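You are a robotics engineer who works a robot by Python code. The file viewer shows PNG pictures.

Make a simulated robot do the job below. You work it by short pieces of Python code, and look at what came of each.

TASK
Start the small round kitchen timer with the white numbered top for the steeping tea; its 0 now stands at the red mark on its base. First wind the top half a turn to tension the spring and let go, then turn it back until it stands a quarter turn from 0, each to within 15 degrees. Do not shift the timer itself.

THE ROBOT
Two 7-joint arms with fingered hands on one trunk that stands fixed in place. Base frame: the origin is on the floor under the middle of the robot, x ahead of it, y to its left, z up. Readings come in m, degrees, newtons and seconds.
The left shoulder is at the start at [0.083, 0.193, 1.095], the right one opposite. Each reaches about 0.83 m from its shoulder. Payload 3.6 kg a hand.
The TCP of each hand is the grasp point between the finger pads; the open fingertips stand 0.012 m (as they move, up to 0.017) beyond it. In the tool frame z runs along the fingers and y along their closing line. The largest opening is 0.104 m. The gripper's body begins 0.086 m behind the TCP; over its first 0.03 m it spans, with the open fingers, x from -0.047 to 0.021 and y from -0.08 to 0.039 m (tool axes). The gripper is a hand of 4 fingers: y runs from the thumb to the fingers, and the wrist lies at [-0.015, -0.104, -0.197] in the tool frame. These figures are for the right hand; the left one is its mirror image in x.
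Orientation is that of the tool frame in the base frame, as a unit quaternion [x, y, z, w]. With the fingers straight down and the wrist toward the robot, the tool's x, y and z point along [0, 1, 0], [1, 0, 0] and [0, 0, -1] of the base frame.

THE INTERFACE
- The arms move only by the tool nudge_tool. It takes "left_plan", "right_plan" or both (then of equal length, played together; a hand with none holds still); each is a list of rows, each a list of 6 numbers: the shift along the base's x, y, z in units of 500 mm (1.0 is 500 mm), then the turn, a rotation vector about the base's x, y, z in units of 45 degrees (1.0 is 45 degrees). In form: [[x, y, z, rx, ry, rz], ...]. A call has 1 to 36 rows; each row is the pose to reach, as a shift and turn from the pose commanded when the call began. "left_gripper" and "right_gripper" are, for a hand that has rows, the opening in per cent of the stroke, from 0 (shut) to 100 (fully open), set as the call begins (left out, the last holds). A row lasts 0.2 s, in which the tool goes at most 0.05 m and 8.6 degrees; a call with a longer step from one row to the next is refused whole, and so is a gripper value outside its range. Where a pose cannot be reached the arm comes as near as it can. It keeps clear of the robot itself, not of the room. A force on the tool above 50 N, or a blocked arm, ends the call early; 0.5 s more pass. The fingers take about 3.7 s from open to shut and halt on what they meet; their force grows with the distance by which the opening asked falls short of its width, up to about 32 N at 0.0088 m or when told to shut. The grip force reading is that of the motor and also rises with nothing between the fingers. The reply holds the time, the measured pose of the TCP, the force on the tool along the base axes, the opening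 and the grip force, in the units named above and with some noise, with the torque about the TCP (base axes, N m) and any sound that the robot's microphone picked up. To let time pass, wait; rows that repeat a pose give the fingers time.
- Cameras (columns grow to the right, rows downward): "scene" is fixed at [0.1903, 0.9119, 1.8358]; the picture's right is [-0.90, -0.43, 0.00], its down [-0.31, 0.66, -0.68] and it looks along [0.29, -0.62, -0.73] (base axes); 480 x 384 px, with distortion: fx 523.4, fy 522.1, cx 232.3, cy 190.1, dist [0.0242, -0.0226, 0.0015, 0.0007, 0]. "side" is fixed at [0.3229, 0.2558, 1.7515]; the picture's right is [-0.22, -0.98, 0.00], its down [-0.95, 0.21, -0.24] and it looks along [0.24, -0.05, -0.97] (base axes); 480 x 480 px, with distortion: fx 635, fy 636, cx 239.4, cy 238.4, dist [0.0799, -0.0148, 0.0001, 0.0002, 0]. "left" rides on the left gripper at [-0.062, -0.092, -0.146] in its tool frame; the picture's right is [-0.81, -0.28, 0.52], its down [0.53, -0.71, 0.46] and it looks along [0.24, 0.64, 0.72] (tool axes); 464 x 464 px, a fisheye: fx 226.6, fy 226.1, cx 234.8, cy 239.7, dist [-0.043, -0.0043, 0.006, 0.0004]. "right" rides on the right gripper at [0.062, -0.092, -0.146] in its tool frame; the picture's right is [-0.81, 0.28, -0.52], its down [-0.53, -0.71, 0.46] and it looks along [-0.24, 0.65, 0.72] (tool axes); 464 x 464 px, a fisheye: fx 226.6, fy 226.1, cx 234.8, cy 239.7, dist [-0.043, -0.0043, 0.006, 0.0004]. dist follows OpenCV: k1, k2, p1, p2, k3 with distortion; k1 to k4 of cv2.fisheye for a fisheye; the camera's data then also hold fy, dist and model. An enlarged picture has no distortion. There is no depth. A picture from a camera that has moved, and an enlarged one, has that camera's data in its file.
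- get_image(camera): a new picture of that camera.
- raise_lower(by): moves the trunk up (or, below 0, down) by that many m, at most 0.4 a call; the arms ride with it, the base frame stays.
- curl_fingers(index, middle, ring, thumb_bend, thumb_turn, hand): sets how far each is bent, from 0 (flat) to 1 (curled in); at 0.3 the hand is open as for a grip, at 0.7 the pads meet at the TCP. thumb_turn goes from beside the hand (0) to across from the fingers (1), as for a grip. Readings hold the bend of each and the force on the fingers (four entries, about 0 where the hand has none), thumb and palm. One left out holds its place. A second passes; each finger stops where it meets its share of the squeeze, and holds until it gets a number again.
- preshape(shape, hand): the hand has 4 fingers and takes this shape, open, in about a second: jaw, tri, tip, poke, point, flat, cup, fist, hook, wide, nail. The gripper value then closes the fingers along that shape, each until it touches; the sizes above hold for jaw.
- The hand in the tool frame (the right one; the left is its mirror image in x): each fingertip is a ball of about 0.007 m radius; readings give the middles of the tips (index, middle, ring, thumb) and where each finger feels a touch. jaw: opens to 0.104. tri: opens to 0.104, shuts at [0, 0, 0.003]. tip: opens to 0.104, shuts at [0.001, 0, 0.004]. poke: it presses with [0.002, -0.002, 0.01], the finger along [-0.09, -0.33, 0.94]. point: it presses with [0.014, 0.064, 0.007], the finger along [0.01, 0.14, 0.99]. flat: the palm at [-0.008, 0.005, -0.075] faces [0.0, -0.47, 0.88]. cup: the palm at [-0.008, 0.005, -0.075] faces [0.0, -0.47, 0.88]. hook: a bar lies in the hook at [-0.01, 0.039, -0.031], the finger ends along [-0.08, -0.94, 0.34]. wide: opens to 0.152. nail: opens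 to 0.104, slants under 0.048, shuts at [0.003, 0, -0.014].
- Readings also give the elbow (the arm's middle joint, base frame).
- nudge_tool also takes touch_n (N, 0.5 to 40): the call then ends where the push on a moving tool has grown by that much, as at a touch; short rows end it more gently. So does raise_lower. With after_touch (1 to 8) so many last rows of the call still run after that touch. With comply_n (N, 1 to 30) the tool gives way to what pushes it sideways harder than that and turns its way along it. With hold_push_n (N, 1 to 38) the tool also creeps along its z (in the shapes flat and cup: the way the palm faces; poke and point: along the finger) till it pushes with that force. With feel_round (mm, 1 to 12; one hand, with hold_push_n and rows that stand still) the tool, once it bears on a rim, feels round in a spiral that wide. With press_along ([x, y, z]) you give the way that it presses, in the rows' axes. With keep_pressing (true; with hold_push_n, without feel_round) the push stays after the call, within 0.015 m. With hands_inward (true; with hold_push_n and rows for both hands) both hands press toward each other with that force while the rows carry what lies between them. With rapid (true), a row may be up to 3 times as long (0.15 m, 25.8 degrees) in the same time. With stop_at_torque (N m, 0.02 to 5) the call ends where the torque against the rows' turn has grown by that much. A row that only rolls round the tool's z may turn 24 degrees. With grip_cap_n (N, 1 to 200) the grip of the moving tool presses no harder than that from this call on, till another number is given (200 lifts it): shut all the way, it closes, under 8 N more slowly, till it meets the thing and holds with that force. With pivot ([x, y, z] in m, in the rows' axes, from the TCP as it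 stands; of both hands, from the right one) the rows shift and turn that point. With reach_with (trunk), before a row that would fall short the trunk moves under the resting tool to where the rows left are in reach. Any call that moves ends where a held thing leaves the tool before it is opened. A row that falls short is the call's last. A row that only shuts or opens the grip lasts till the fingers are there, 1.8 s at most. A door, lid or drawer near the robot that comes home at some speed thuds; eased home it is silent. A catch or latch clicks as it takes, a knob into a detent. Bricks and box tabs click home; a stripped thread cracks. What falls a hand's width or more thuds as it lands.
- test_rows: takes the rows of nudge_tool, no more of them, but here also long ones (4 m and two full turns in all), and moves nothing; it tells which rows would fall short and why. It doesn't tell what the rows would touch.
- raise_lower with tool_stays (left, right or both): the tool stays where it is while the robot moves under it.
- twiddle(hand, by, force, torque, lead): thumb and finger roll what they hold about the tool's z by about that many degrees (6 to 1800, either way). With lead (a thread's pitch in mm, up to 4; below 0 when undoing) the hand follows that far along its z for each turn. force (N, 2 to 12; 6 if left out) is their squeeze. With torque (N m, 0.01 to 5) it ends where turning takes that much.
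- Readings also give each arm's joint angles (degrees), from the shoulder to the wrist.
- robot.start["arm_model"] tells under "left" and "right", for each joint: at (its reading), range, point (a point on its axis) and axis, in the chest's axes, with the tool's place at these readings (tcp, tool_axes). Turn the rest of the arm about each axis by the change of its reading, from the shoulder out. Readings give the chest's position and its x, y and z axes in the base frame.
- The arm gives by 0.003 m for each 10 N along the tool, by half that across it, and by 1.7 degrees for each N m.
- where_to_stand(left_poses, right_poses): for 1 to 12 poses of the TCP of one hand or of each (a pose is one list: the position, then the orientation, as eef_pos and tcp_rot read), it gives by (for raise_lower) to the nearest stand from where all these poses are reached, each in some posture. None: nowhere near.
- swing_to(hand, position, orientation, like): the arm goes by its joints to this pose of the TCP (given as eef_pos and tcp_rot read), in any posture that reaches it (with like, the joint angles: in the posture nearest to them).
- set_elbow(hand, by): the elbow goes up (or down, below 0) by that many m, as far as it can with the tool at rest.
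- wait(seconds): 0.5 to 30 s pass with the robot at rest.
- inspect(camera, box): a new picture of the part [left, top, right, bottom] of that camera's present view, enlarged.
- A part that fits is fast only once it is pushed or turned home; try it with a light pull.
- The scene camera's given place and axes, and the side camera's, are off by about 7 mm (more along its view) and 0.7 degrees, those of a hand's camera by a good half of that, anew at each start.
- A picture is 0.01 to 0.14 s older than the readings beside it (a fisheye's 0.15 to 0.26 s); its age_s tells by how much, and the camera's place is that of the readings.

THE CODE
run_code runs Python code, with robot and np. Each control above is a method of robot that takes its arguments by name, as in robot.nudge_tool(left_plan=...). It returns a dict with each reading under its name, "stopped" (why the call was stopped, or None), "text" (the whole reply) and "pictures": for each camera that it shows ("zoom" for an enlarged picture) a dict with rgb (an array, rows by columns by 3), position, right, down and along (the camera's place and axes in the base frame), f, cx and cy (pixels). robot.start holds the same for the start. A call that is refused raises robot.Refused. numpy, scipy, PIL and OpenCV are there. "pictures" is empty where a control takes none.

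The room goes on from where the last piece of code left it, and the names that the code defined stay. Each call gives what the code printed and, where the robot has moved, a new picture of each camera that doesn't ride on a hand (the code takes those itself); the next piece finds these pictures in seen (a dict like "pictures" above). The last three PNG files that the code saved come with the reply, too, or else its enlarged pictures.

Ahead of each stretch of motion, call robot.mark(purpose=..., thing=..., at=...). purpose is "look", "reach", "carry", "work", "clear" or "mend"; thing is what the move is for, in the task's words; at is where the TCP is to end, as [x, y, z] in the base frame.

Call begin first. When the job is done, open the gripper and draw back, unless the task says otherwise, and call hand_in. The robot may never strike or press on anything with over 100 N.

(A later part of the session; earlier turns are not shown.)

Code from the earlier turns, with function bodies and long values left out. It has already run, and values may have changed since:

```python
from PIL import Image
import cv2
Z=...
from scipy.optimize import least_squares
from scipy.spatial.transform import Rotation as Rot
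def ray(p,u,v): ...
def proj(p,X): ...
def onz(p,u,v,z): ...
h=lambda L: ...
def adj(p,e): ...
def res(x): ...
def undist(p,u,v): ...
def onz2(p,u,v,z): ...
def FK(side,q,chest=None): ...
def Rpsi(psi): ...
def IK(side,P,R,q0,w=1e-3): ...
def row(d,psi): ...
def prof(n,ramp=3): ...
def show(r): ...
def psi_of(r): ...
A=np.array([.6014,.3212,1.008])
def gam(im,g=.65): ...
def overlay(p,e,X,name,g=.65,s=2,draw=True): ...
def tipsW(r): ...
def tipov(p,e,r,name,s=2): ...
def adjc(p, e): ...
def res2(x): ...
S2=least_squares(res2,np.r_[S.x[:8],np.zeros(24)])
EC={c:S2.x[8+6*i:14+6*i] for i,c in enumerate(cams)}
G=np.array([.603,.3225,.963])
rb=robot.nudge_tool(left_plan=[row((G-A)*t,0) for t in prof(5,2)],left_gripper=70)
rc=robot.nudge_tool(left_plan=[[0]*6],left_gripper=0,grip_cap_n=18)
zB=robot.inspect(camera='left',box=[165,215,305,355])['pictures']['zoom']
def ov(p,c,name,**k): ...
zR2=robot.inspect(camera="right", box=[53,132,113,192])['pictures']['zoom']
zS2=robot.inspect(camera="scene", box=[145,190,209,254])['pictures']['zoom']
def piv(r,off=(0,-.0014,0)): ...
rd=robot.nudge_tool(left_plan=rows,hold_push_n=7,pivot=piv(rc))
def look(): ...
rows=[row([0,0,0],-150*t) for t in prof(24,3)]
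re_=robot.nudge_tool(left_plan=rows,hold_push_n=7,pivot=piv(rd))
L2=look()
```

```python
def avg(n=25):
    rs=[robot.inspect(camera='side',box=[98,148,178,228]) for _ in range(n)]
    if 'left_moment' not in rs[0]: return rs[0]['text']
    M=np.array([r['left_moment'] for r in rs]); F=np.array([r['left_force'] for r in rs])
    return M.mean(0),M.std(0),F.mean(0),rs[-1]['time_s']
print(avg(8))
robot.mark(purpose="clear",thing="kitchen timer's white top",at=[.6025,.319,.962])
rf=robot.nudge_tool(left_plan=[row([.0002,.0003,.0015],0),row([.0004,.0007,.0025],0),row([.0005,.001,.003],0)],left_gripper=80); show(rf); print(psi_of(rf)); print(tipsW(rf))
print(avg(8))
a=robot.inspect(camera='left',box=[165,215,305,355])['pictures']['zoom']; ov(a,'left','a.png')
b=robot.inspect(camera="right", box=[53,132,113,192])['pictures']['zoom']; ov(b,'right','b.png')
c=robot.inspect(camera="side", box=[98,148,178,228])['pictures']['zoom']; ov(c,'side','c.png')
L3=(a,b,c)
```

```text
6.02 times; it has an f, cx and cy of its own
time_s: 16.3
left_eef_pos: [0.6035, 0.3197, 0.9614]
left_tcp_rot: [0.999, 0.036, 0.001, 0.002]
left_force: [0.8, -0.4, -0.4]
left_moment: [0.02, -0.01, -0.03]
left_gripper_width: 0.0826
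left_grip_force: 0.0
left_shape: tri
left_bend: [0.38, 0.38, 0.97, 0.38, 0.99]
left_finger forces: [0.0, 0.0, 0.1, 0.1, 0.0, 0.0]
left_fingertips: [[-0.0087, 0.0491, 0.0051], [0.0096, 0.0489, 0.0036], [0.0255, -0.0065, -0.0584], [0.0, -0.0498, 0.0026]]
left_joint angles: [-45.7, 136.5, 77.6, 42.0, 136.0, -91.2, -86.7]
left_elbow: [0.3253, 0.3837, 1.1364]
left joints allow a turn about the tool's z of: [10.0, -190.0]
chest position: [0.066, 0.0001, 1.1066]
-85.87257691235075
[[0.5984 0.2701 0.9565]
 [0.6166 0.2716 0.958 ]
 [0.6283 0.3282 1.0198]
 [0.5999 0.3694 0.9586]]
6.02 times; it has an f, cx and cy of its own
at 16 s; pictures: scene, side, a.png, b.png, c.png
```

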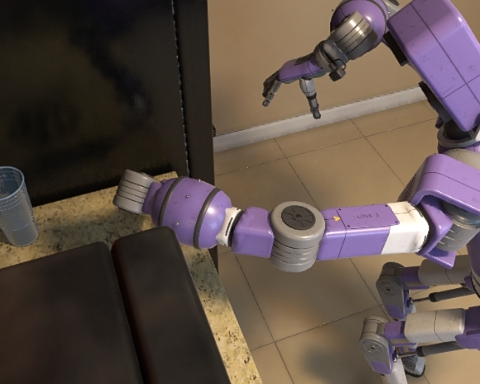

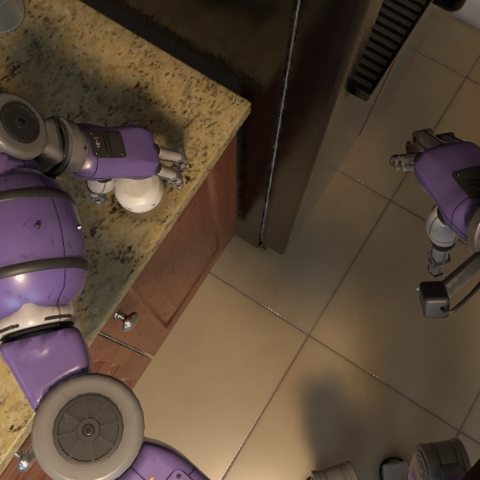

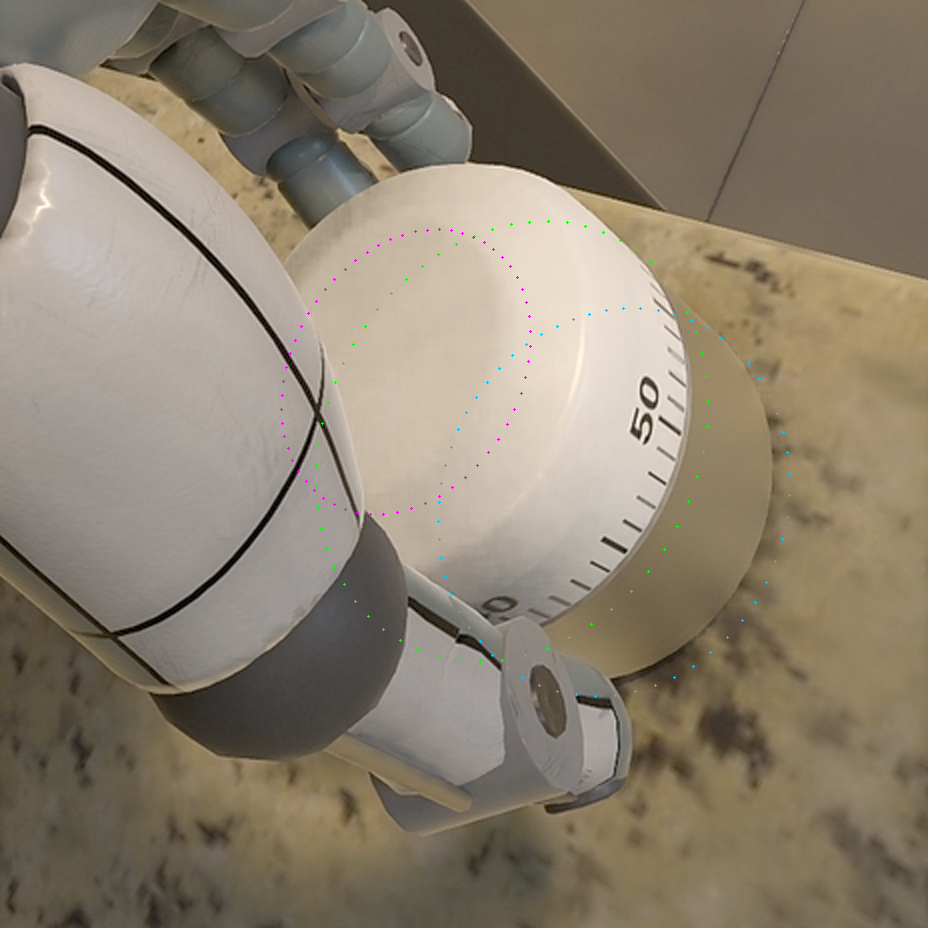

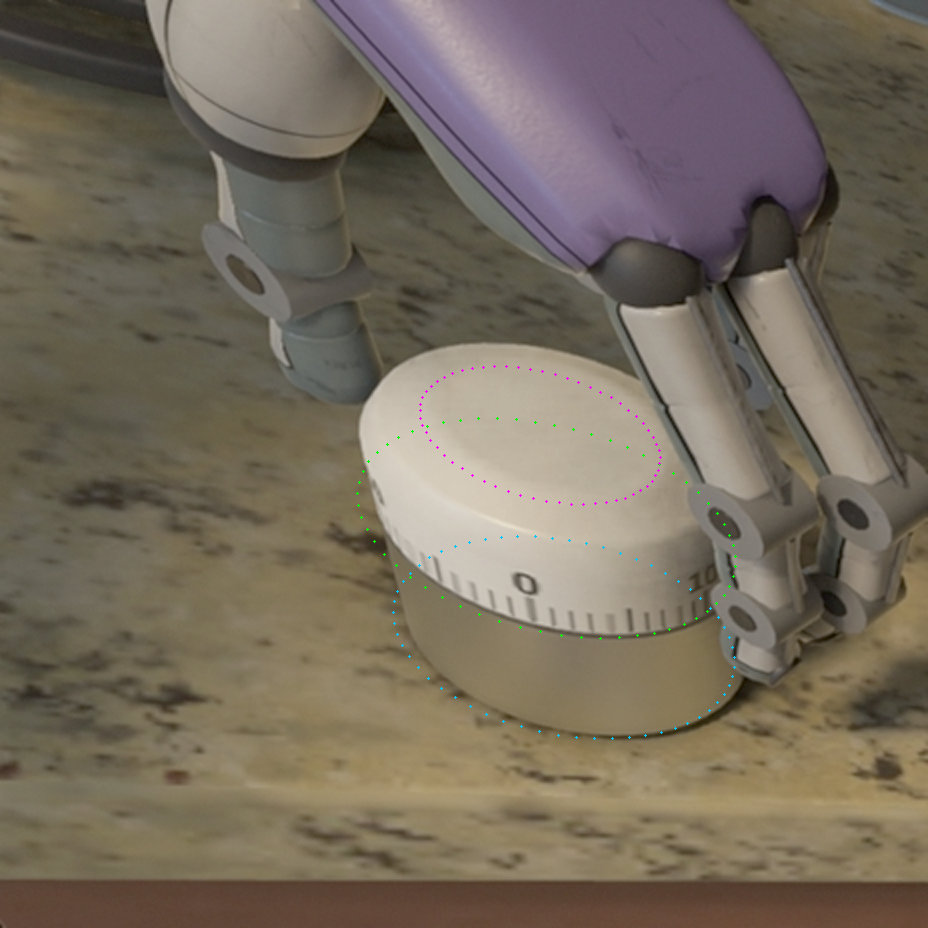

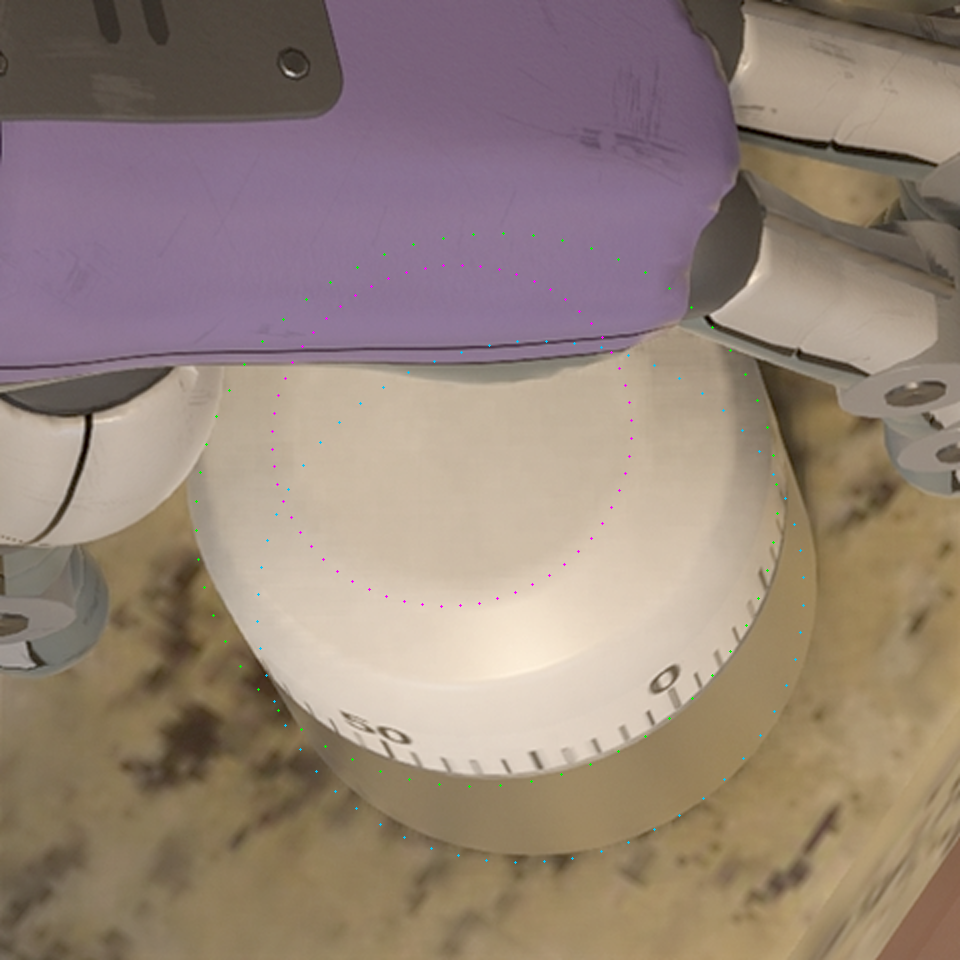

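```python
from scipy.ndimage import map_coordinates, gaussian_filter
def stack(cam,box,n=12):
    ps=[robot.inspect(camera=cam,box=box)['pictures']['zoom'] for _ in range(n)]
    p=dict(ps[0]); p['rgb']=np.mean([q['rgb'].astype(float) for q in ps],0); p['sd']=np.std([q['rgb'].astype(float) for q in ps],0).mean(); return p
sN=stack('side',[98,148,178,228]); rN=stack('right',[53,132,113,192]); print(sN['sd'],rN['sd'])
def unwrap(p,c,ctr,az=(130,290)):
    q=adjc(p,EC[c]); a=np.radians(np.arange(az[0],az[1],1/6)); z=np.arange(.958,.914,-.0002)
    Aa,Zz=np.meshgrid(a,z); rr=np.interp(Zz,[.916,.9494,.961],[.0309,.0317,.0305])
    uv=proj(q,np.c_[(ctr[0]+rr*np.cos(Aa)).ravel(),(ctr[1]+rr*np.sin(Aa)).ravel(),Zz.ravel()])
    return np.stack([map_coordinates(p['rgb'][...,k].astype(float),[uv[:,1],uv[:,0]],order=1).reshape(Aa.shape) for k in range(3)],-1)
c0=S2.x[:2]; c1=c0+[.0006,-.0015]
rN2=dict(rN); 
for k in('position','right','down','along'): rN2[k]=Z['right'][k]
U=[unwrap(Z['side'],'side',c0),unwrap(sN,'side',c1),unwrap(Z['right'],'right',c0),unwrap(rN2,'right',c1)]
def hp(u):
    v=u.copy(); b=u[55:200]; v[55:200]=128+18*(gaussian_filter(b,(3,2,0))-gaussian_filter(b,(3,30,0))); return np.clip(v,0,255).astype(np.uint8)
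Image.fromarray(np.vstack([hp(u) for u in U])).save('a.png')
Image.fromarray(np.vstack([np.clip(u*1.4,0,255).astype(np.uint8) for u in U])).save('b.png')
```

```text
0.7162423612375888 5.58305661005878
at 16 s; pictures: a.png, b.png
```

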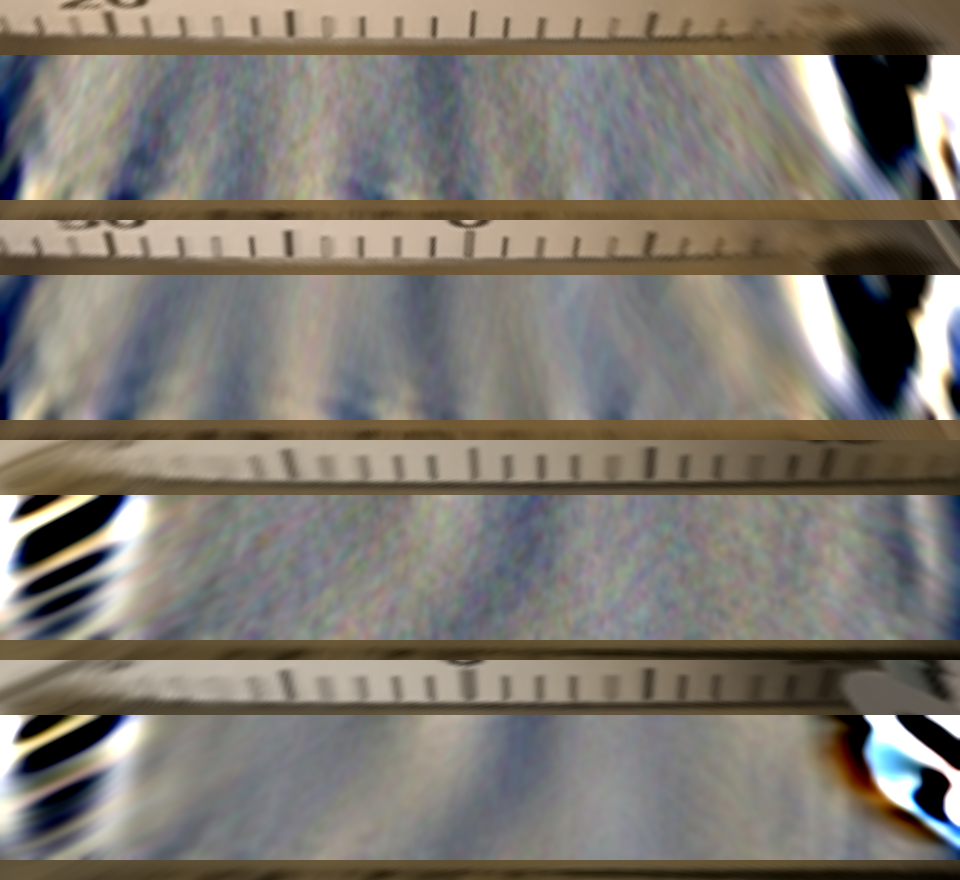

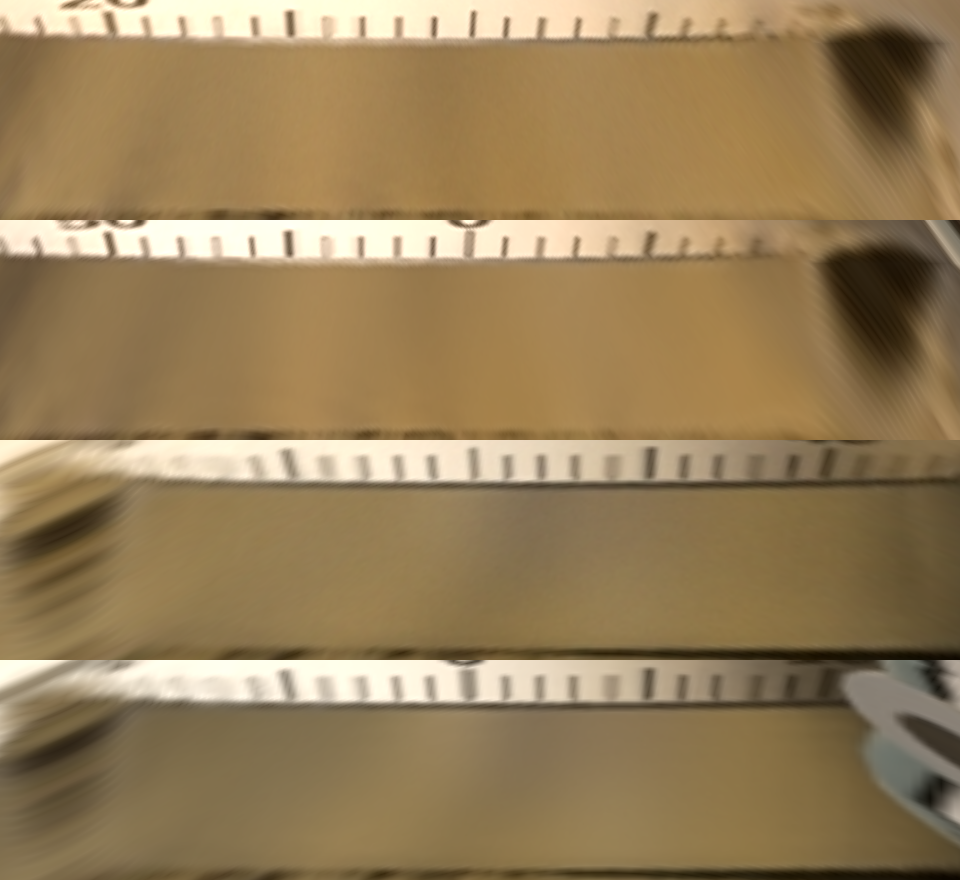

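```python
def ctr_tool(p,r,tk):
    q=adjc(p,EC['left']); R=Rot.from_quat(r['left_tcp_rot']).as_matrix()
    M=np.stack([p['right'],p['down'],p['along']],1)
    tcp=p['position']-R@np.array([-0.062,-0.092,-0.146])
    return np.array([R.T@(onz(q,*h(uv),.9498)-tcp) for uv in tk]),tcp
print(ctr_tool(zB,rc,[(697,440),(642,562)]))
print(ctr_tool(L2[0],re_,[(688,451),(634,570)]))
print(ctr_tool(L3[0],rf,[(681,434),(627,553)]))
print([(p['f'],p['cx'],p['cy'],p['age_s']) for p in (zB,L2[0],L3[0])])
a=robot.inspect(camera='left',box=[165,215,305,355])['pictures']['zoom']; ov(a,'left','a.png'); print(a['position'],L3[0]['position'])
```

```text
(array([[-0.0258, -0.0187,  0.0126],
       [-0.0128, -0.0294,  0.0127]]), array([0.603 , 0.3211, 0.9624]))
(array([[-0.0243, -0.0197,  0.0116],
       [-0.0117, -0.0302,  0.0116]]), array([0.6025, 0.319 , 0.9616]))
(array([[-0.0243, -0.0175,  0.011 ],
       [-0.0117, -0.0281,  0.011 ]]), array([0.6035, 0.3206, 0.9609]))
[(646.2, 231.0, 77.1, 0.258), (646.2, 231.0, 77.1, 0.258), (646.2, 231.0, 77.1, 0.247)]
[0.5347 0.4085 1.1064] [0.5347 0.4085 1.1064]
at 16 s; pictures: a.png
```

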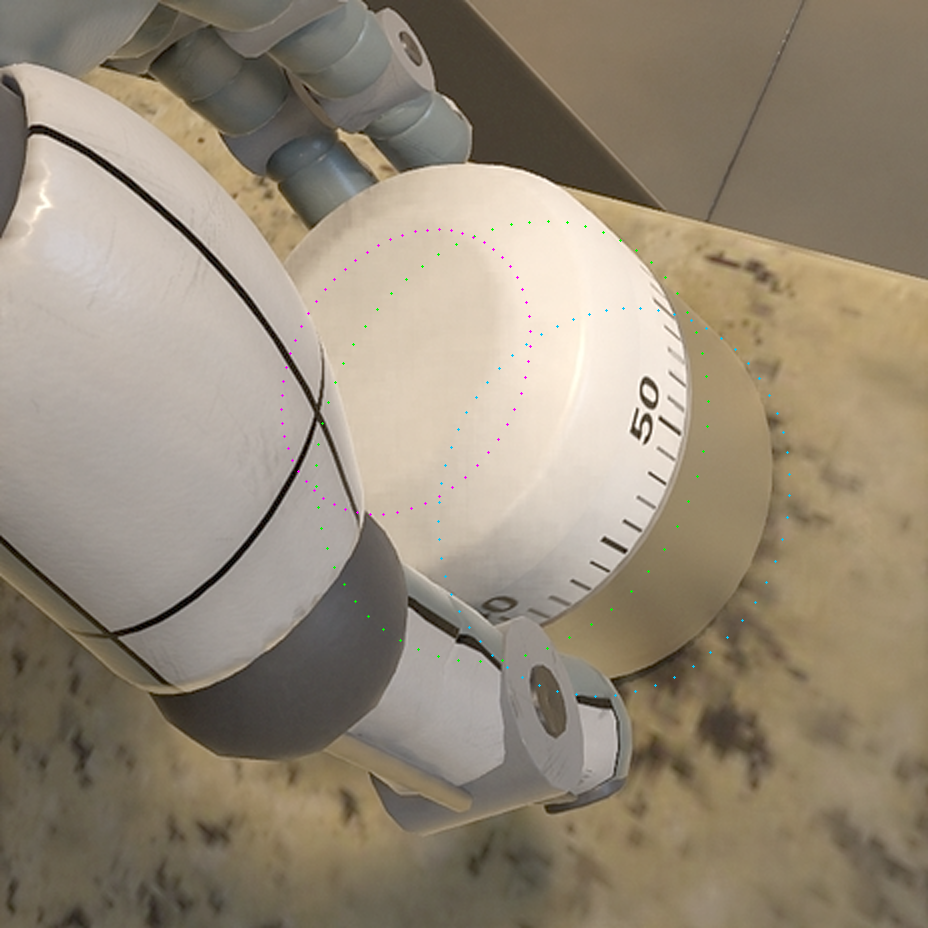

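```python
w=robot.wait(seconds=.5); print([l for l in w['text'].split('\n') if not l.startswith(('right_','chest','trunk'))][:8]); print([k for k in w if 'sound' in k])
robot.mark(purpose="reach",thing="kitchen timer's white top",at=[.6045,.3195,.9615])
rg=robot.nudge_tool(left_plan=[row([.0013,-.0007,.0003],0)],left_gripper=0,grip_cap_n=18)
print(rg['time_s'],rg['left_grip_force'],rg['left_gripper_width'],rg['left_finger forces'],rg.get('left_touch'),rg['left_force'])
if rg['left_finger forces'][4]>12:
    robot.mark(purpose="work",thing="kitchen timer's white top",at=[.6045,.321,.9615])
    rows=[[0]*6]*2+[row([0,0,0],90*t) for t in prof(16,3)]
    rh=robot.nudge_tool(left_plan=rows,hold_push_n=7,pivot=piv(rg,(0,-.001,0))); show(rh); print(psi_of(rh))
L4=look()
```

```text
['time_s: 16.8', 'left_eef_pos: [0.6035, 0.3195, 0.9616]', 'left_tcp_rot: [0.999, 0.036, 0.002, 0.002]', 'left_force: [-0.3, -0.2, 0.1]', 'left_mean force: [0.01, -0.03, 0.04]', 'left_moment: [0.0, 0.0, 0.0]', 'left_gripper_width: 0.0831', 'left_grip_force: 0.1']
[]
17.5 0.0 0.0692 [0.1, 0.1, 0.0, 0.1, 0.0, 0.0] None [-0.1, -0.5, -0.9]
at 18 s; pictures: scene, side, a.png, b.png, c.png
```

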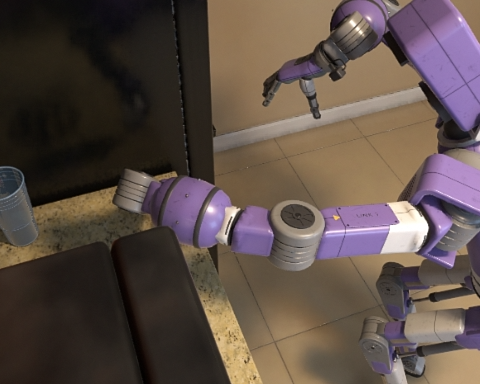

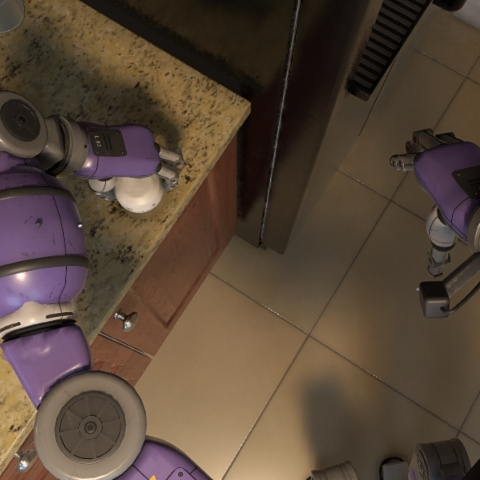

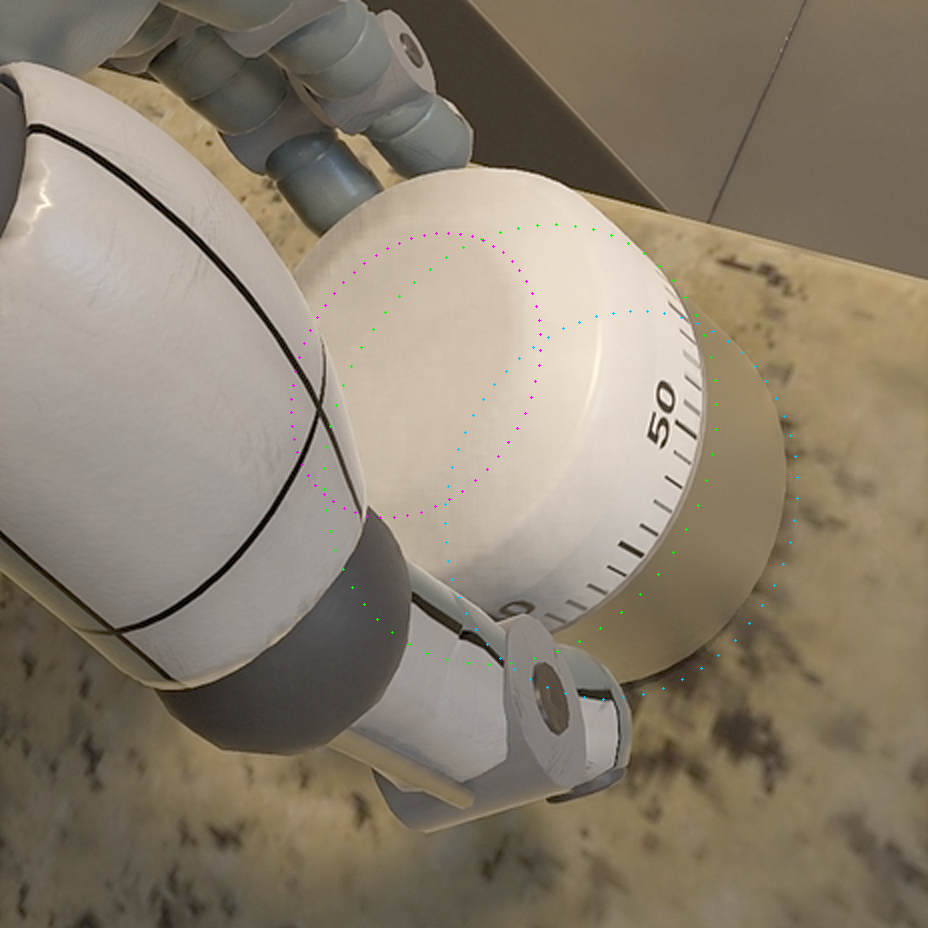

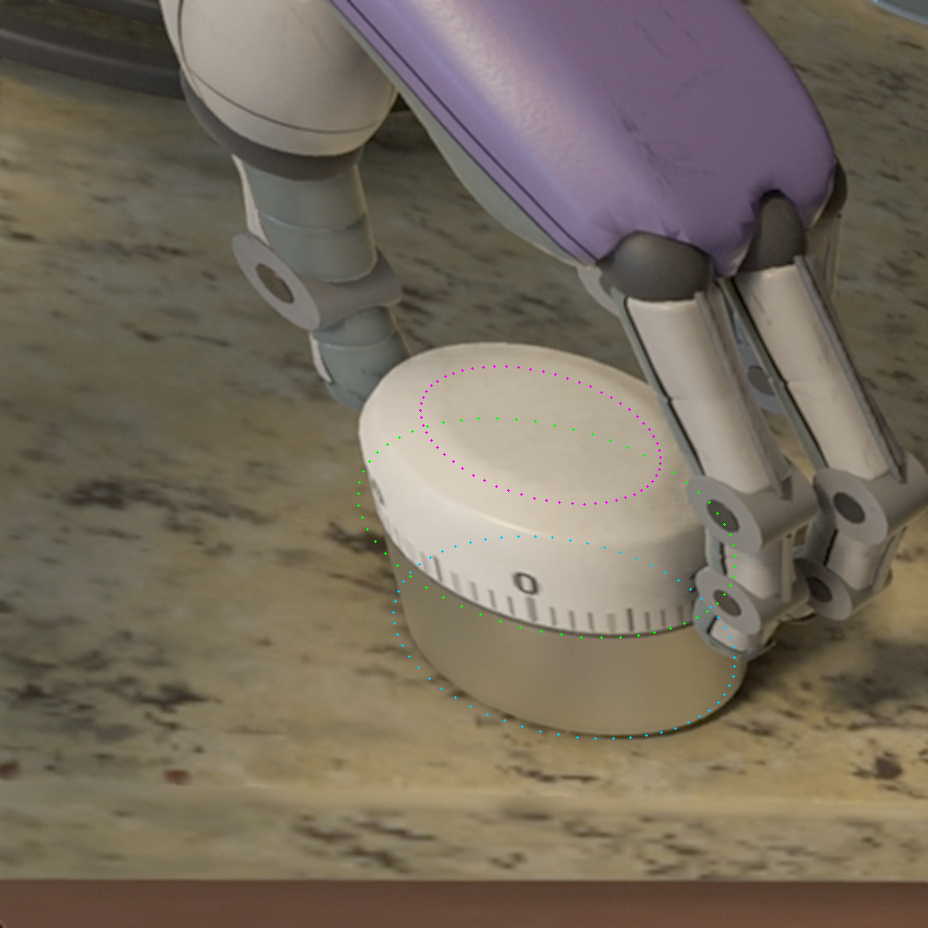

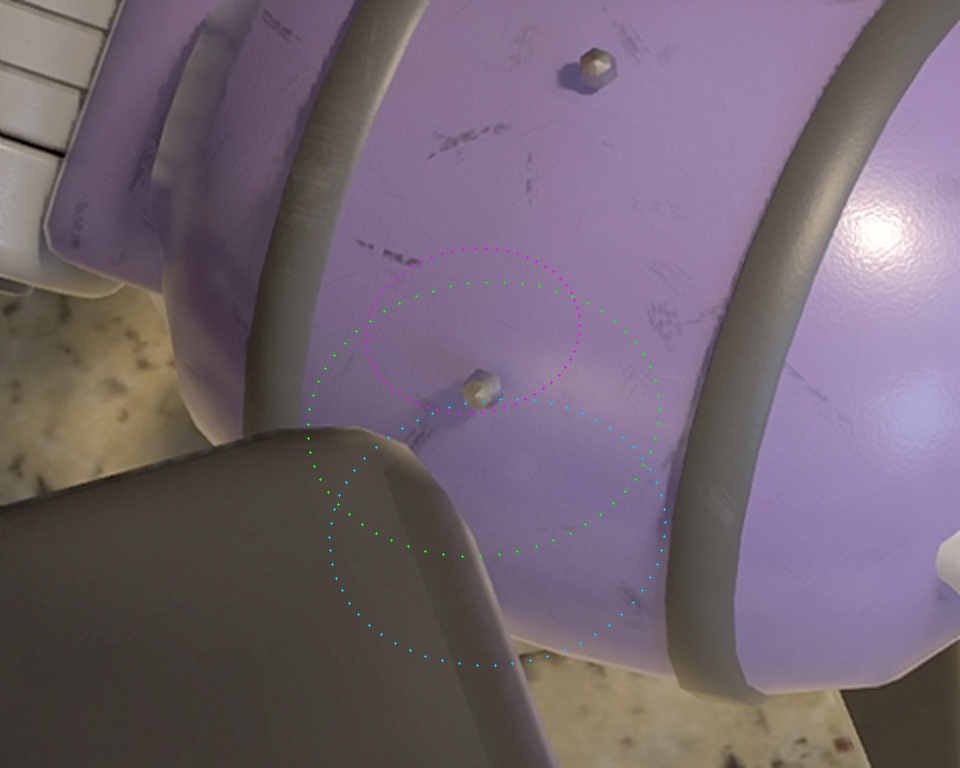

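```python
rg=robot.nudge_tool(left_plan=[[0]*6]*3,left_gripper=0,grip_cap_n=18)
print(rg['time_s'],rg['left_grip_force'],rg['left_gripper_width'],rg['left_finger forces'],rg.get('left_touch'),rg['left_force'],rg['left_fingertips'])
if rg['left_finger forces'][4]>12:
    ft=np.array(rg['left_fingertips']); oy=((ft[0,1]+ft[1,1])/2+ft[3,1])/2-.0003; print(oy)
    robot.mark(purpose="work",thing="kitchen timer's white top",at=[.6045,.321,.9615])
    rows=[[0]*6]*2+[row([0,0,0],90*t) for t in prof(16,3)]
    rh=robot.nudge_tool(left_plan=rows,hold_push_n=7,pivot=piv(rg,(0,oy,0))); show(rh); print(psi_of(rh))
L4=look()
```

```text
18.9 18.1 0.0521 [9.5, 8.0, 0.0, 0.0, 18.1, 0.0] [[-0.0076, 0.0299, 0.0038], [0.0082, 0.0295, 0.004], None, [0.0, -0.0319, 0.0029]] [0.3, 0.2, -0.1] [[-0.0084, 0.0342, 0.0036], [0.009, 0.0327, 0.004], [0.0245, -0.0061, -0.0614], [-0.0003, -0.0357, 0.0034]]
-0.001425000000000001
time_s: 23.1
left_eef_pos: [0.6058, 0.3212, 0.9593]
left_tcp_rot: [0.683, 0.731, 0.001, 0.001]
left_force: [-2.5, 0.9, 7.6]
left_moment: [-0.02, 0.07, -0.05]
left_gripper_width: 0.0518
left_grip_force: 18.4
left_shape: tri
left_bend: [0.5, 0.51, 1.0, 0.52, 1.0]
left_finger forces: [8.9, 7.2, 0.1, 0.0, 18.8, 0.0]
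left_fingertips: [[-0.0084, 0.0334, 0.0047], [0.0095, 0.032, 0.0035], [0.0248, -0.0038, -0.0657], [0.0001, -0.0369, 0.003]]
left_touch: [[-0.0078, 0.0288, 0.0039], [0.0073, 0.0286, 0.0033], -, [-0.0007, -0.0325, 0.0028]]
left_joint angles: [-20.3, 121.3, 50.7, 96.2, 82.4, -52.2, 44.0]
left_elbow: [0.2381, 0.4433, 1.1896]
left joints allow a turn about the tool's z of: [100.0, -100.0]
chest position: [0.0646, -0.0006, 1.1061]
3.888468516262332
at 23 s; pictures: scene, side, a.png, b.png, c.png
```

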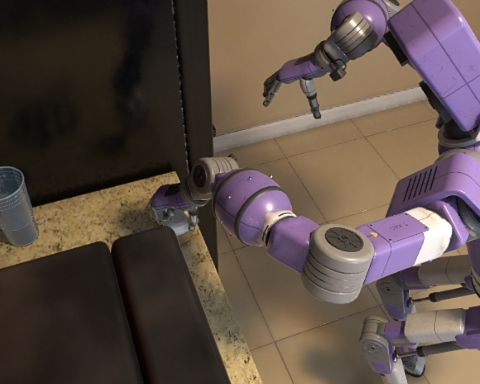

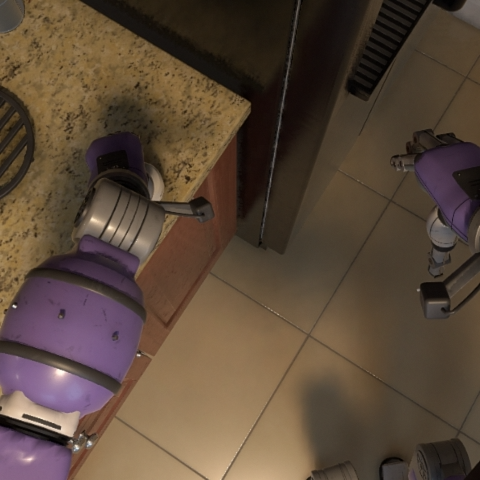

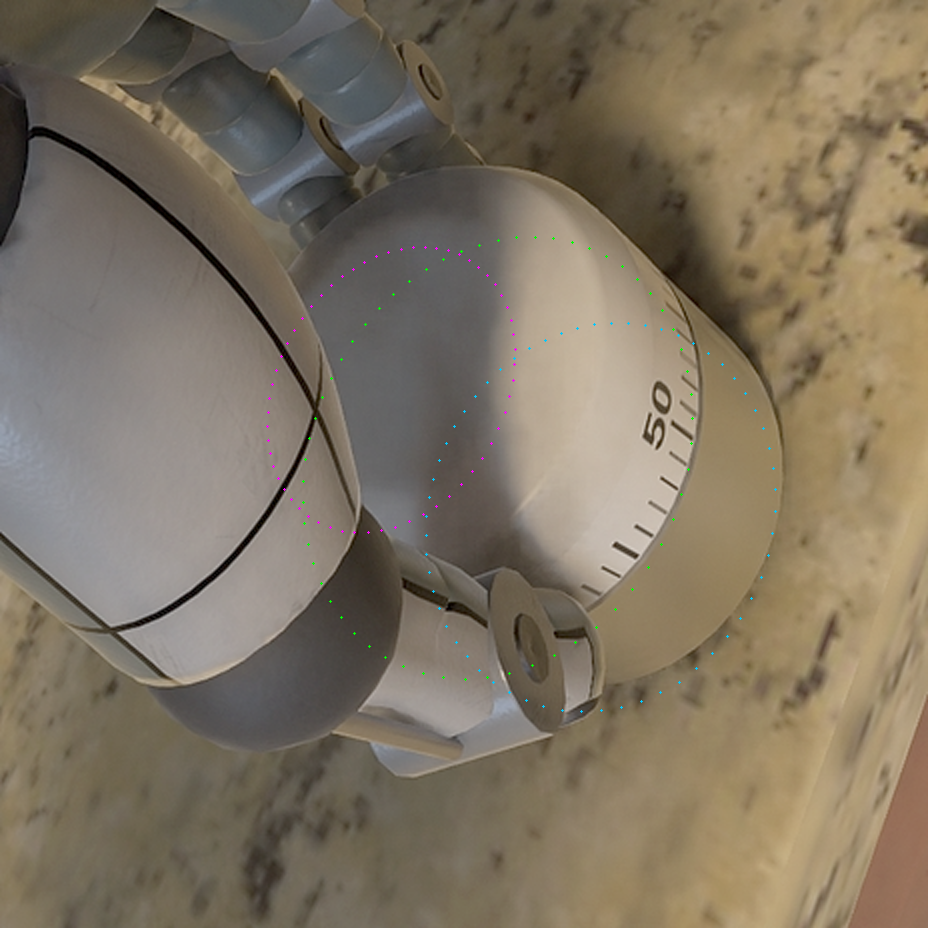

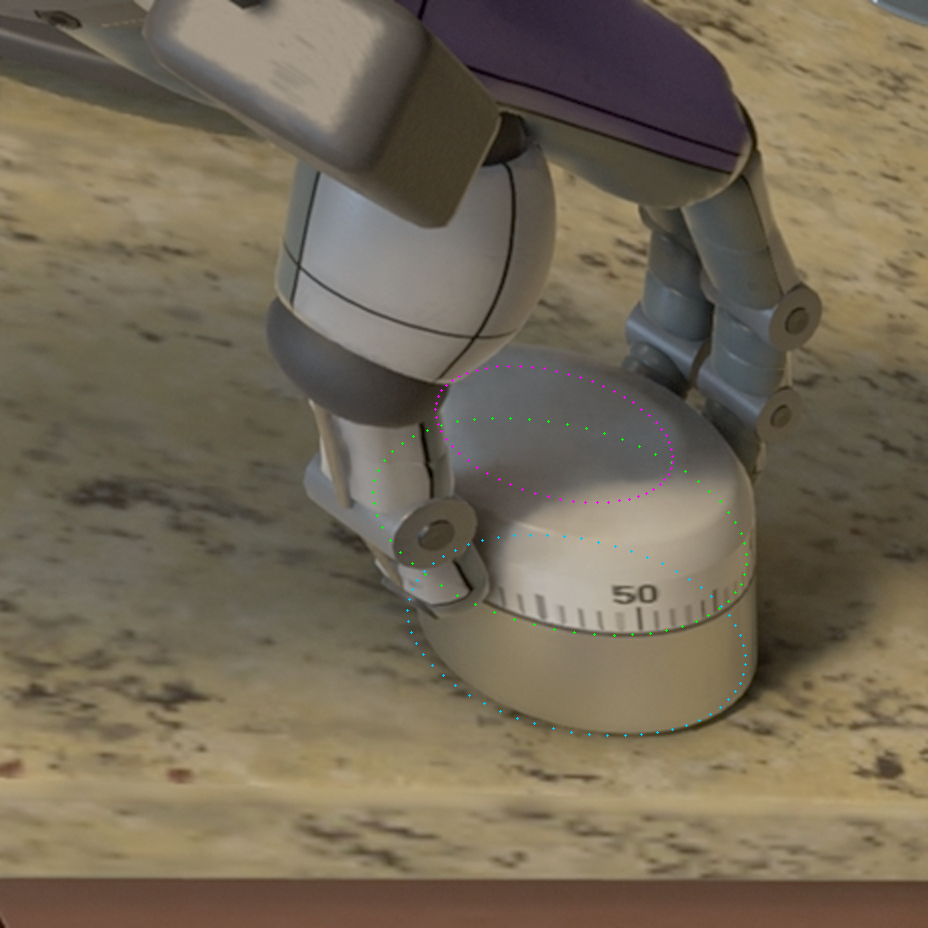

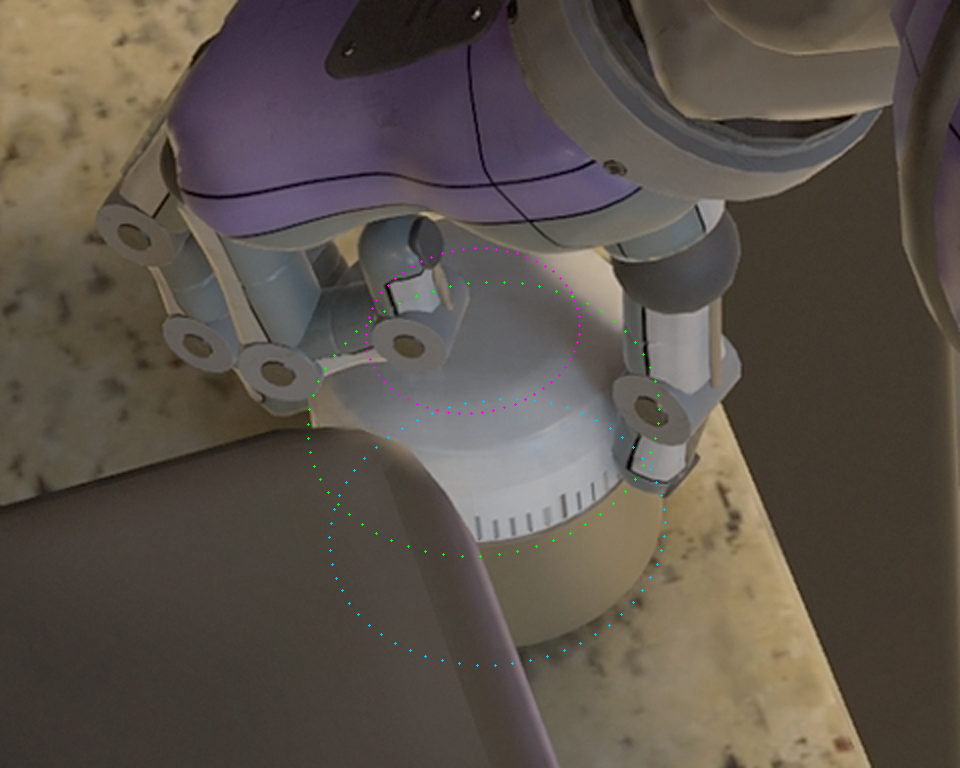

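```python
cT=np.array([.6045,.319]); mk=np.r_[cT+.032*np.array([np.cos(.4955),np.sin(.4955)]),.945]
camT=np.array([-0.062,-0.092,-0.146]); CR=np.array([[-0.81,-0.28,0.52],[0.53,-0.71,0.46],[0.24,0.64,0.72]])
qn=np.array(rh['left_joint angles'])
for psi,P in [(60,(.66,.37,1.06)),(70,(.65,.36,1.06)),(70,(.66,.37,1.08)),(80,(.63,.35,1.06)),(80,(.63,.36,1.08)),(50,(.68,.38,1.08)),(60,(.67,.38,1.08))]:
    P=np.array(P);R=Rpsi(psi); cam=P+R@camT; d=cam[:2]-cT; az=np.degrees(np.arctan2(d[1],d[0])); ha=np.degrees(np.arccos(.0317/np.linalg.norm(d)))
    v=CR@(R.T@(mk-cam)); th=np.arctan2(np.hypot(v[0],v[1]),v[2]); px=np.array([234.8,239.7])+226*th*(1-.043*th*th)*v[:2]/np.hypot(v[0],v[1])
    q,e=IK('left',P,R,qn)
    print(psi,P,'sees to',round(az+ha),'px',px.round(),'fridge',round((cam[:2]-[.706,.148])@[-.70,.713],3),q.round(),round(e,2))
```

```text
60 [0.66 0.37 1.06] sees to 25 px [293. 345.] fridge 0.106 [-23. 145.  55.  61.  84. -84.  79.] 0.0
70 [0.65 0.36 1.06] sees to 29 px [287. 335.] fridge 0.095 [-29. 145.  68.  60.  75. -97.  88.] 0.0
70 [0.66 0.37 1.08] sees to 37 px [292. 347.] fridge 0.095 [ -38.  145.   90.   55.   58. -104.   80.] 0.38
80 [0.63 0.35 1.06] sees to 27 px [292. 320.] fridge 0.093 [ -31.  145.   73.   63.   72. -106.   98.] 0.0
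80 [0.63 0.36 1.08] sees to 30 px [301. 328.] fridge 0.101 [ -33.  145.   79.   59.   67. -109.   93.] 0.0
50 [0.68 0.38 1.08] sees to 29 px [303. 360.] fridge 0.113 [-26. 145.  62.  53.  82. -81.  64.] 0.0
60 [0.67 0.38 1.08] sees to 35 px [299. 356.] fridge 0.106 [-30. 145.  72.  53.  73. -91.  72.] 0.0
at 23 s; pictures: none, as the robot has not moved
```

```python
Pn=np.array([.605,.320,.961]); Pe=np.array([.662,.368,1.045])
ts=prof(13,2); sm=lambda x:(lambda y:y*y*(3-2*y))(np.clip(x,0,1))
rows=[row((Pe-Pn)*np.array([sm((t-.25)/.75),sm((t-.25)/.75),1-(1-t)**2]),68*t) for t in ts]
tt=robot.test_rows(left_plan=rows)['text']; print(tt)
robot.mark(purpose="clear",thing="kitchen timer's white top",at=list(Pe))
ri=robot.nudge_tool(left_plan=[row(np.array([-.0012,0,.004])*t,0) for t in (.5,.85,1)],left_gripper=85)
print(ri['left_gripper_width'],ri['left_finger forces'],ri['left_eef_pos'])
if 'fall short' not in tt and ri['left_gripper_width']>.075:
    rj=robot.nudge_tool(left_plan=rows); show(rj)
    pF=robot.get_image(camera='left')['pictures']['left']; Image.fromarray(gam(pF['rgb'],.8)).resize((928,928),Image.LANCZOS).save('a.png')
    zF=robot.inspect(camera='left',box=[235,315,325,405])['pictures']['zoom']; ov(zF,'left','b.png',draw=False)
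```

```text
every row is in reach
left fingertips at the last pose, as now bent (base frame): [[0.682, 0.398, 1.035], [0.665, 0.403, 1.036], [0.639, 0.374, 1.104], [0.652, 0.334, 1.036]]
0.0739 [0.0, 0.0, 0.0, 0.0, 0.0, 0.1] [0.6047, 0.3213, 0.9579]
at 24 s; pictures: scene, side
```

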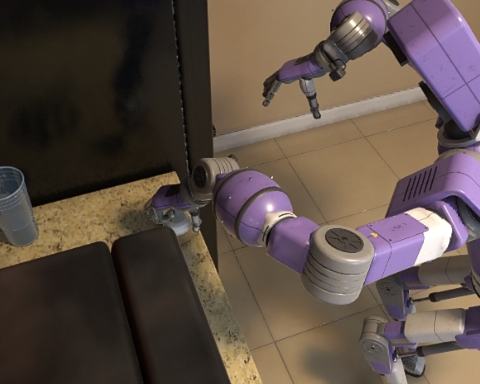

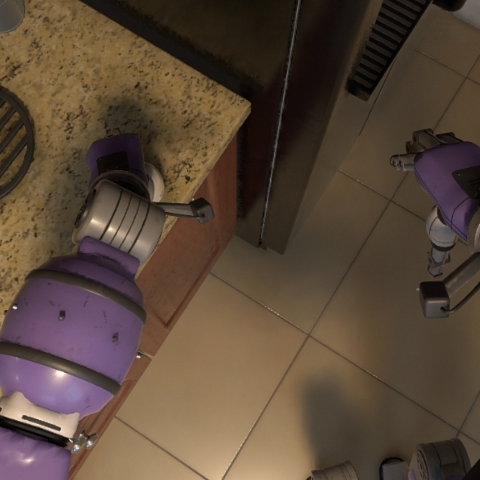

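```python
robot.mark(purpose="clear",thing="kitchen timer's white top",at=list(Pe))
Pn=np.array([.6047,.3213,.958])
rows=[row((Pe-Pn)*np.array([sm((t-.25)/.75),sm((t-.25)/.75),1-(1-t)**2]),68*t) for t in ts]
rj=robot.nudge_tool(left_plan=rows,left_gripper=100); show(rj)
pF=robot.get_image(camera='left')['pictures']['left']; Image.fromarray(gam(pF['rgb'],.8)).resize((928,928),Image.LANCZOS).save('a.png')
zF=robot.inspect(camera='left',box=[235,315,325,405])['pictures']['zoom']; ov(zF,'left','b.png',draw=False)
```

```text
time_s: 27.1
left_eef_pos: [0.6636, 0.3688, 1.0463]
left_tcp_rot: [0.155, 0.988, -0.003, -0.001]
left_force: [0.0, 0.6, 0.1]
left_moment: [-0.02, -0.01, 0.01]
left_gripper_width: 0.098
left_grip_force: 0.1
left_shape: tri
left_bend: [0.31, 0.3, 0.95, 0.33, 0.98]
left_finger forces: [0.1, 0.1, 0.0, 0.1, 0.0, 0.1]
left_fingertips: [[-0.0085, 0.0568, 0.0031], [0.0096, 0.0594, 0.0042], [0.0247, -0.0073, -0.0554], [0.0003, -0.0587, 0.0025]]
left_joint angles: [-32.9, 146.7, 70.0, 54.6, 72.9, -95.9, 86.8]
left_elbow: [0.3402, 0.3419, 1.2008]
left joints allow a turn about the tool's z of: [110.0, 0.0]
chest position: [0.0658, 0.0004, 1.107]
at 27 s; pictures: scene, side, a.png, b.png
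```

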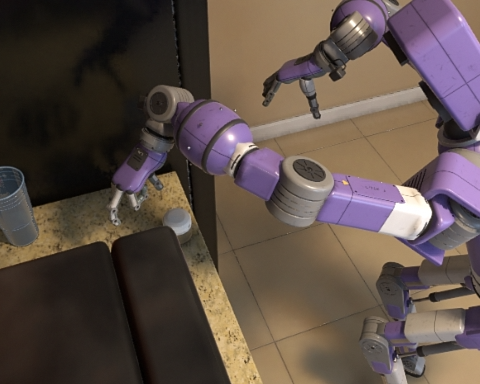

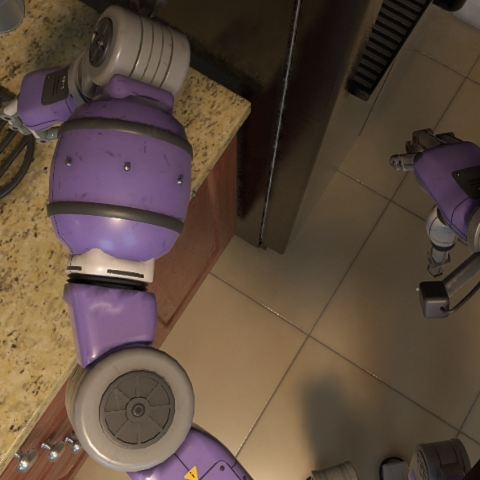

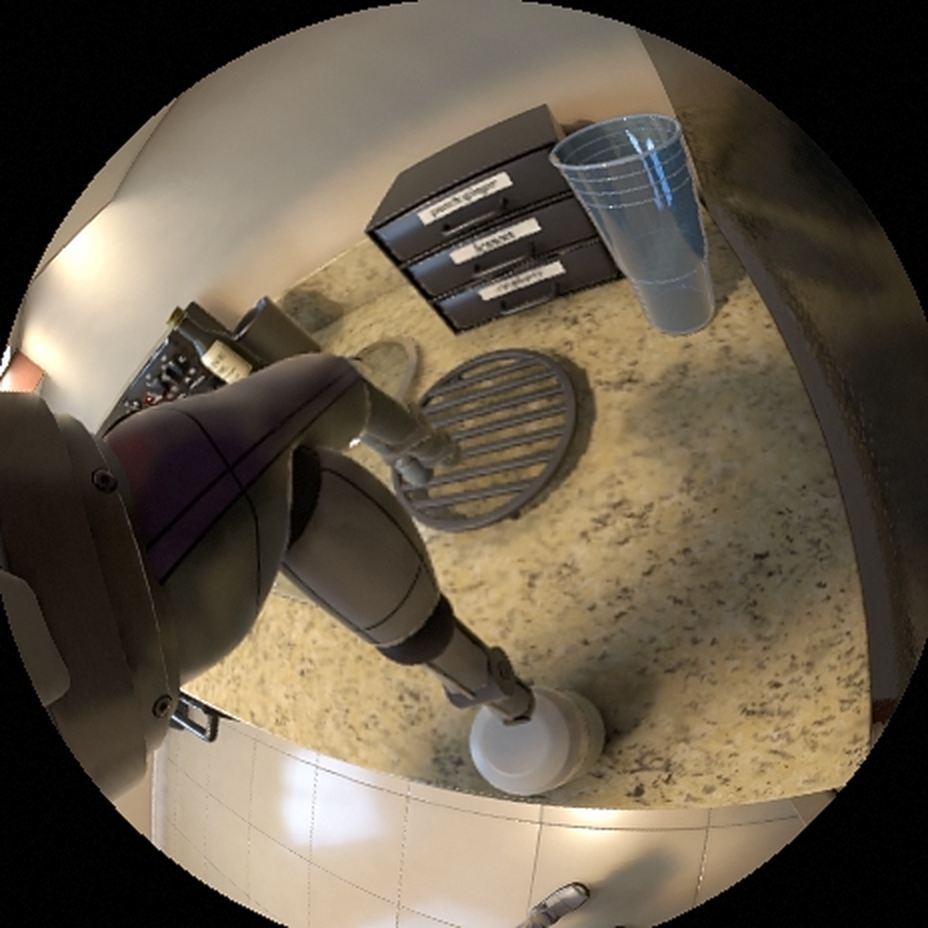

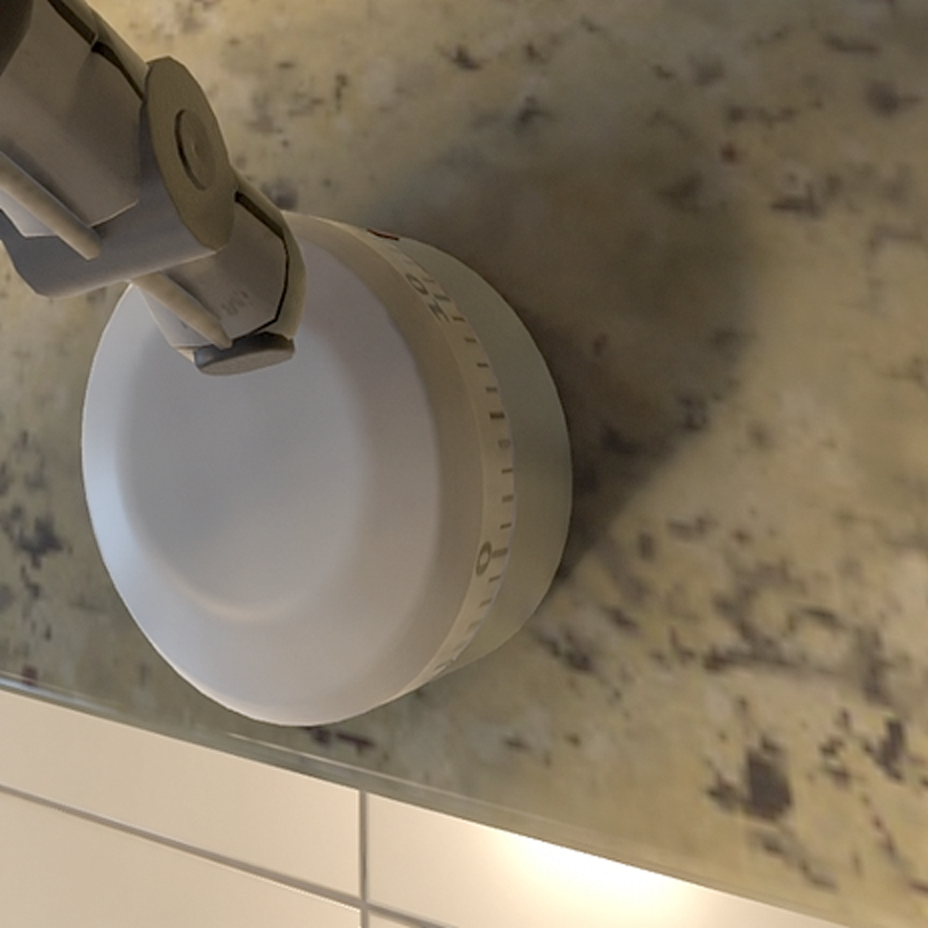

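```python
zG=stack('left',[258,335,308,385],8); zG['rgb']=np.clip(zG['rgb'],0,255).astype(np.uint8)
q=adjc(zF,EC['left'])
tk={0:(508,552),5:(506,415),3:(514,470),7:(489,365),9:(464,320)}
pts={n:onz(q,*h(uv),.9497)[:2] for n,uv in tk.items()}
f=lambda x:np.concatenate([pts[n]-x[:2]-.0317*np.array([np.cos(x[2]+np.radians(6*n)),np.sin(x[2]+np.radians(6*n))]) for n in pts]+[[np.linalg.norm(onz(q,*h(uv),.9494)[:2]-x[:2])-.0317 for uv in [(490,612),(455,660),(425,268)]]])
s=least_squares(f,[.604,.319,-1.07]); print(s.x[:2],np.degrees(s.x[2]),np.abs(s.fun).max())
qq=adjc(zG,EC['left']); im=cv2.resize(gam(zG['rgb'],.55),None,fx=2,fy=2,interpolation=cv2.INTER_CUBIC)
for n in range(0,18):
    a=s.x[2]+np.radians(6*n); u,v=proj(qq,np.r_[s.x[:2]+.032*np.array([np.cos(a),np.sin(a)]),.9494])[0]
    cv2.circle(im,(int(2*u+1),int(2*v+1)),2,(0,255,0) if n%5 else (255,255,0),-1)
Image.fromarray(im).save('a.png')
c=robot.inspect(camera="scene", box=[145,190,209,254])['pictures']['zoom']; ov(c,'scene','b.png')
b=robot.inspect(camera="right", box=[53,132,113,192])['pictures']['zoom']; ov(b,'right','c.png')
```

```text
[0.6071 0.3167] -59.50980021346117 0.0002953846938184776
at 27 s; pictures: a.png, b.png, c.png
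```

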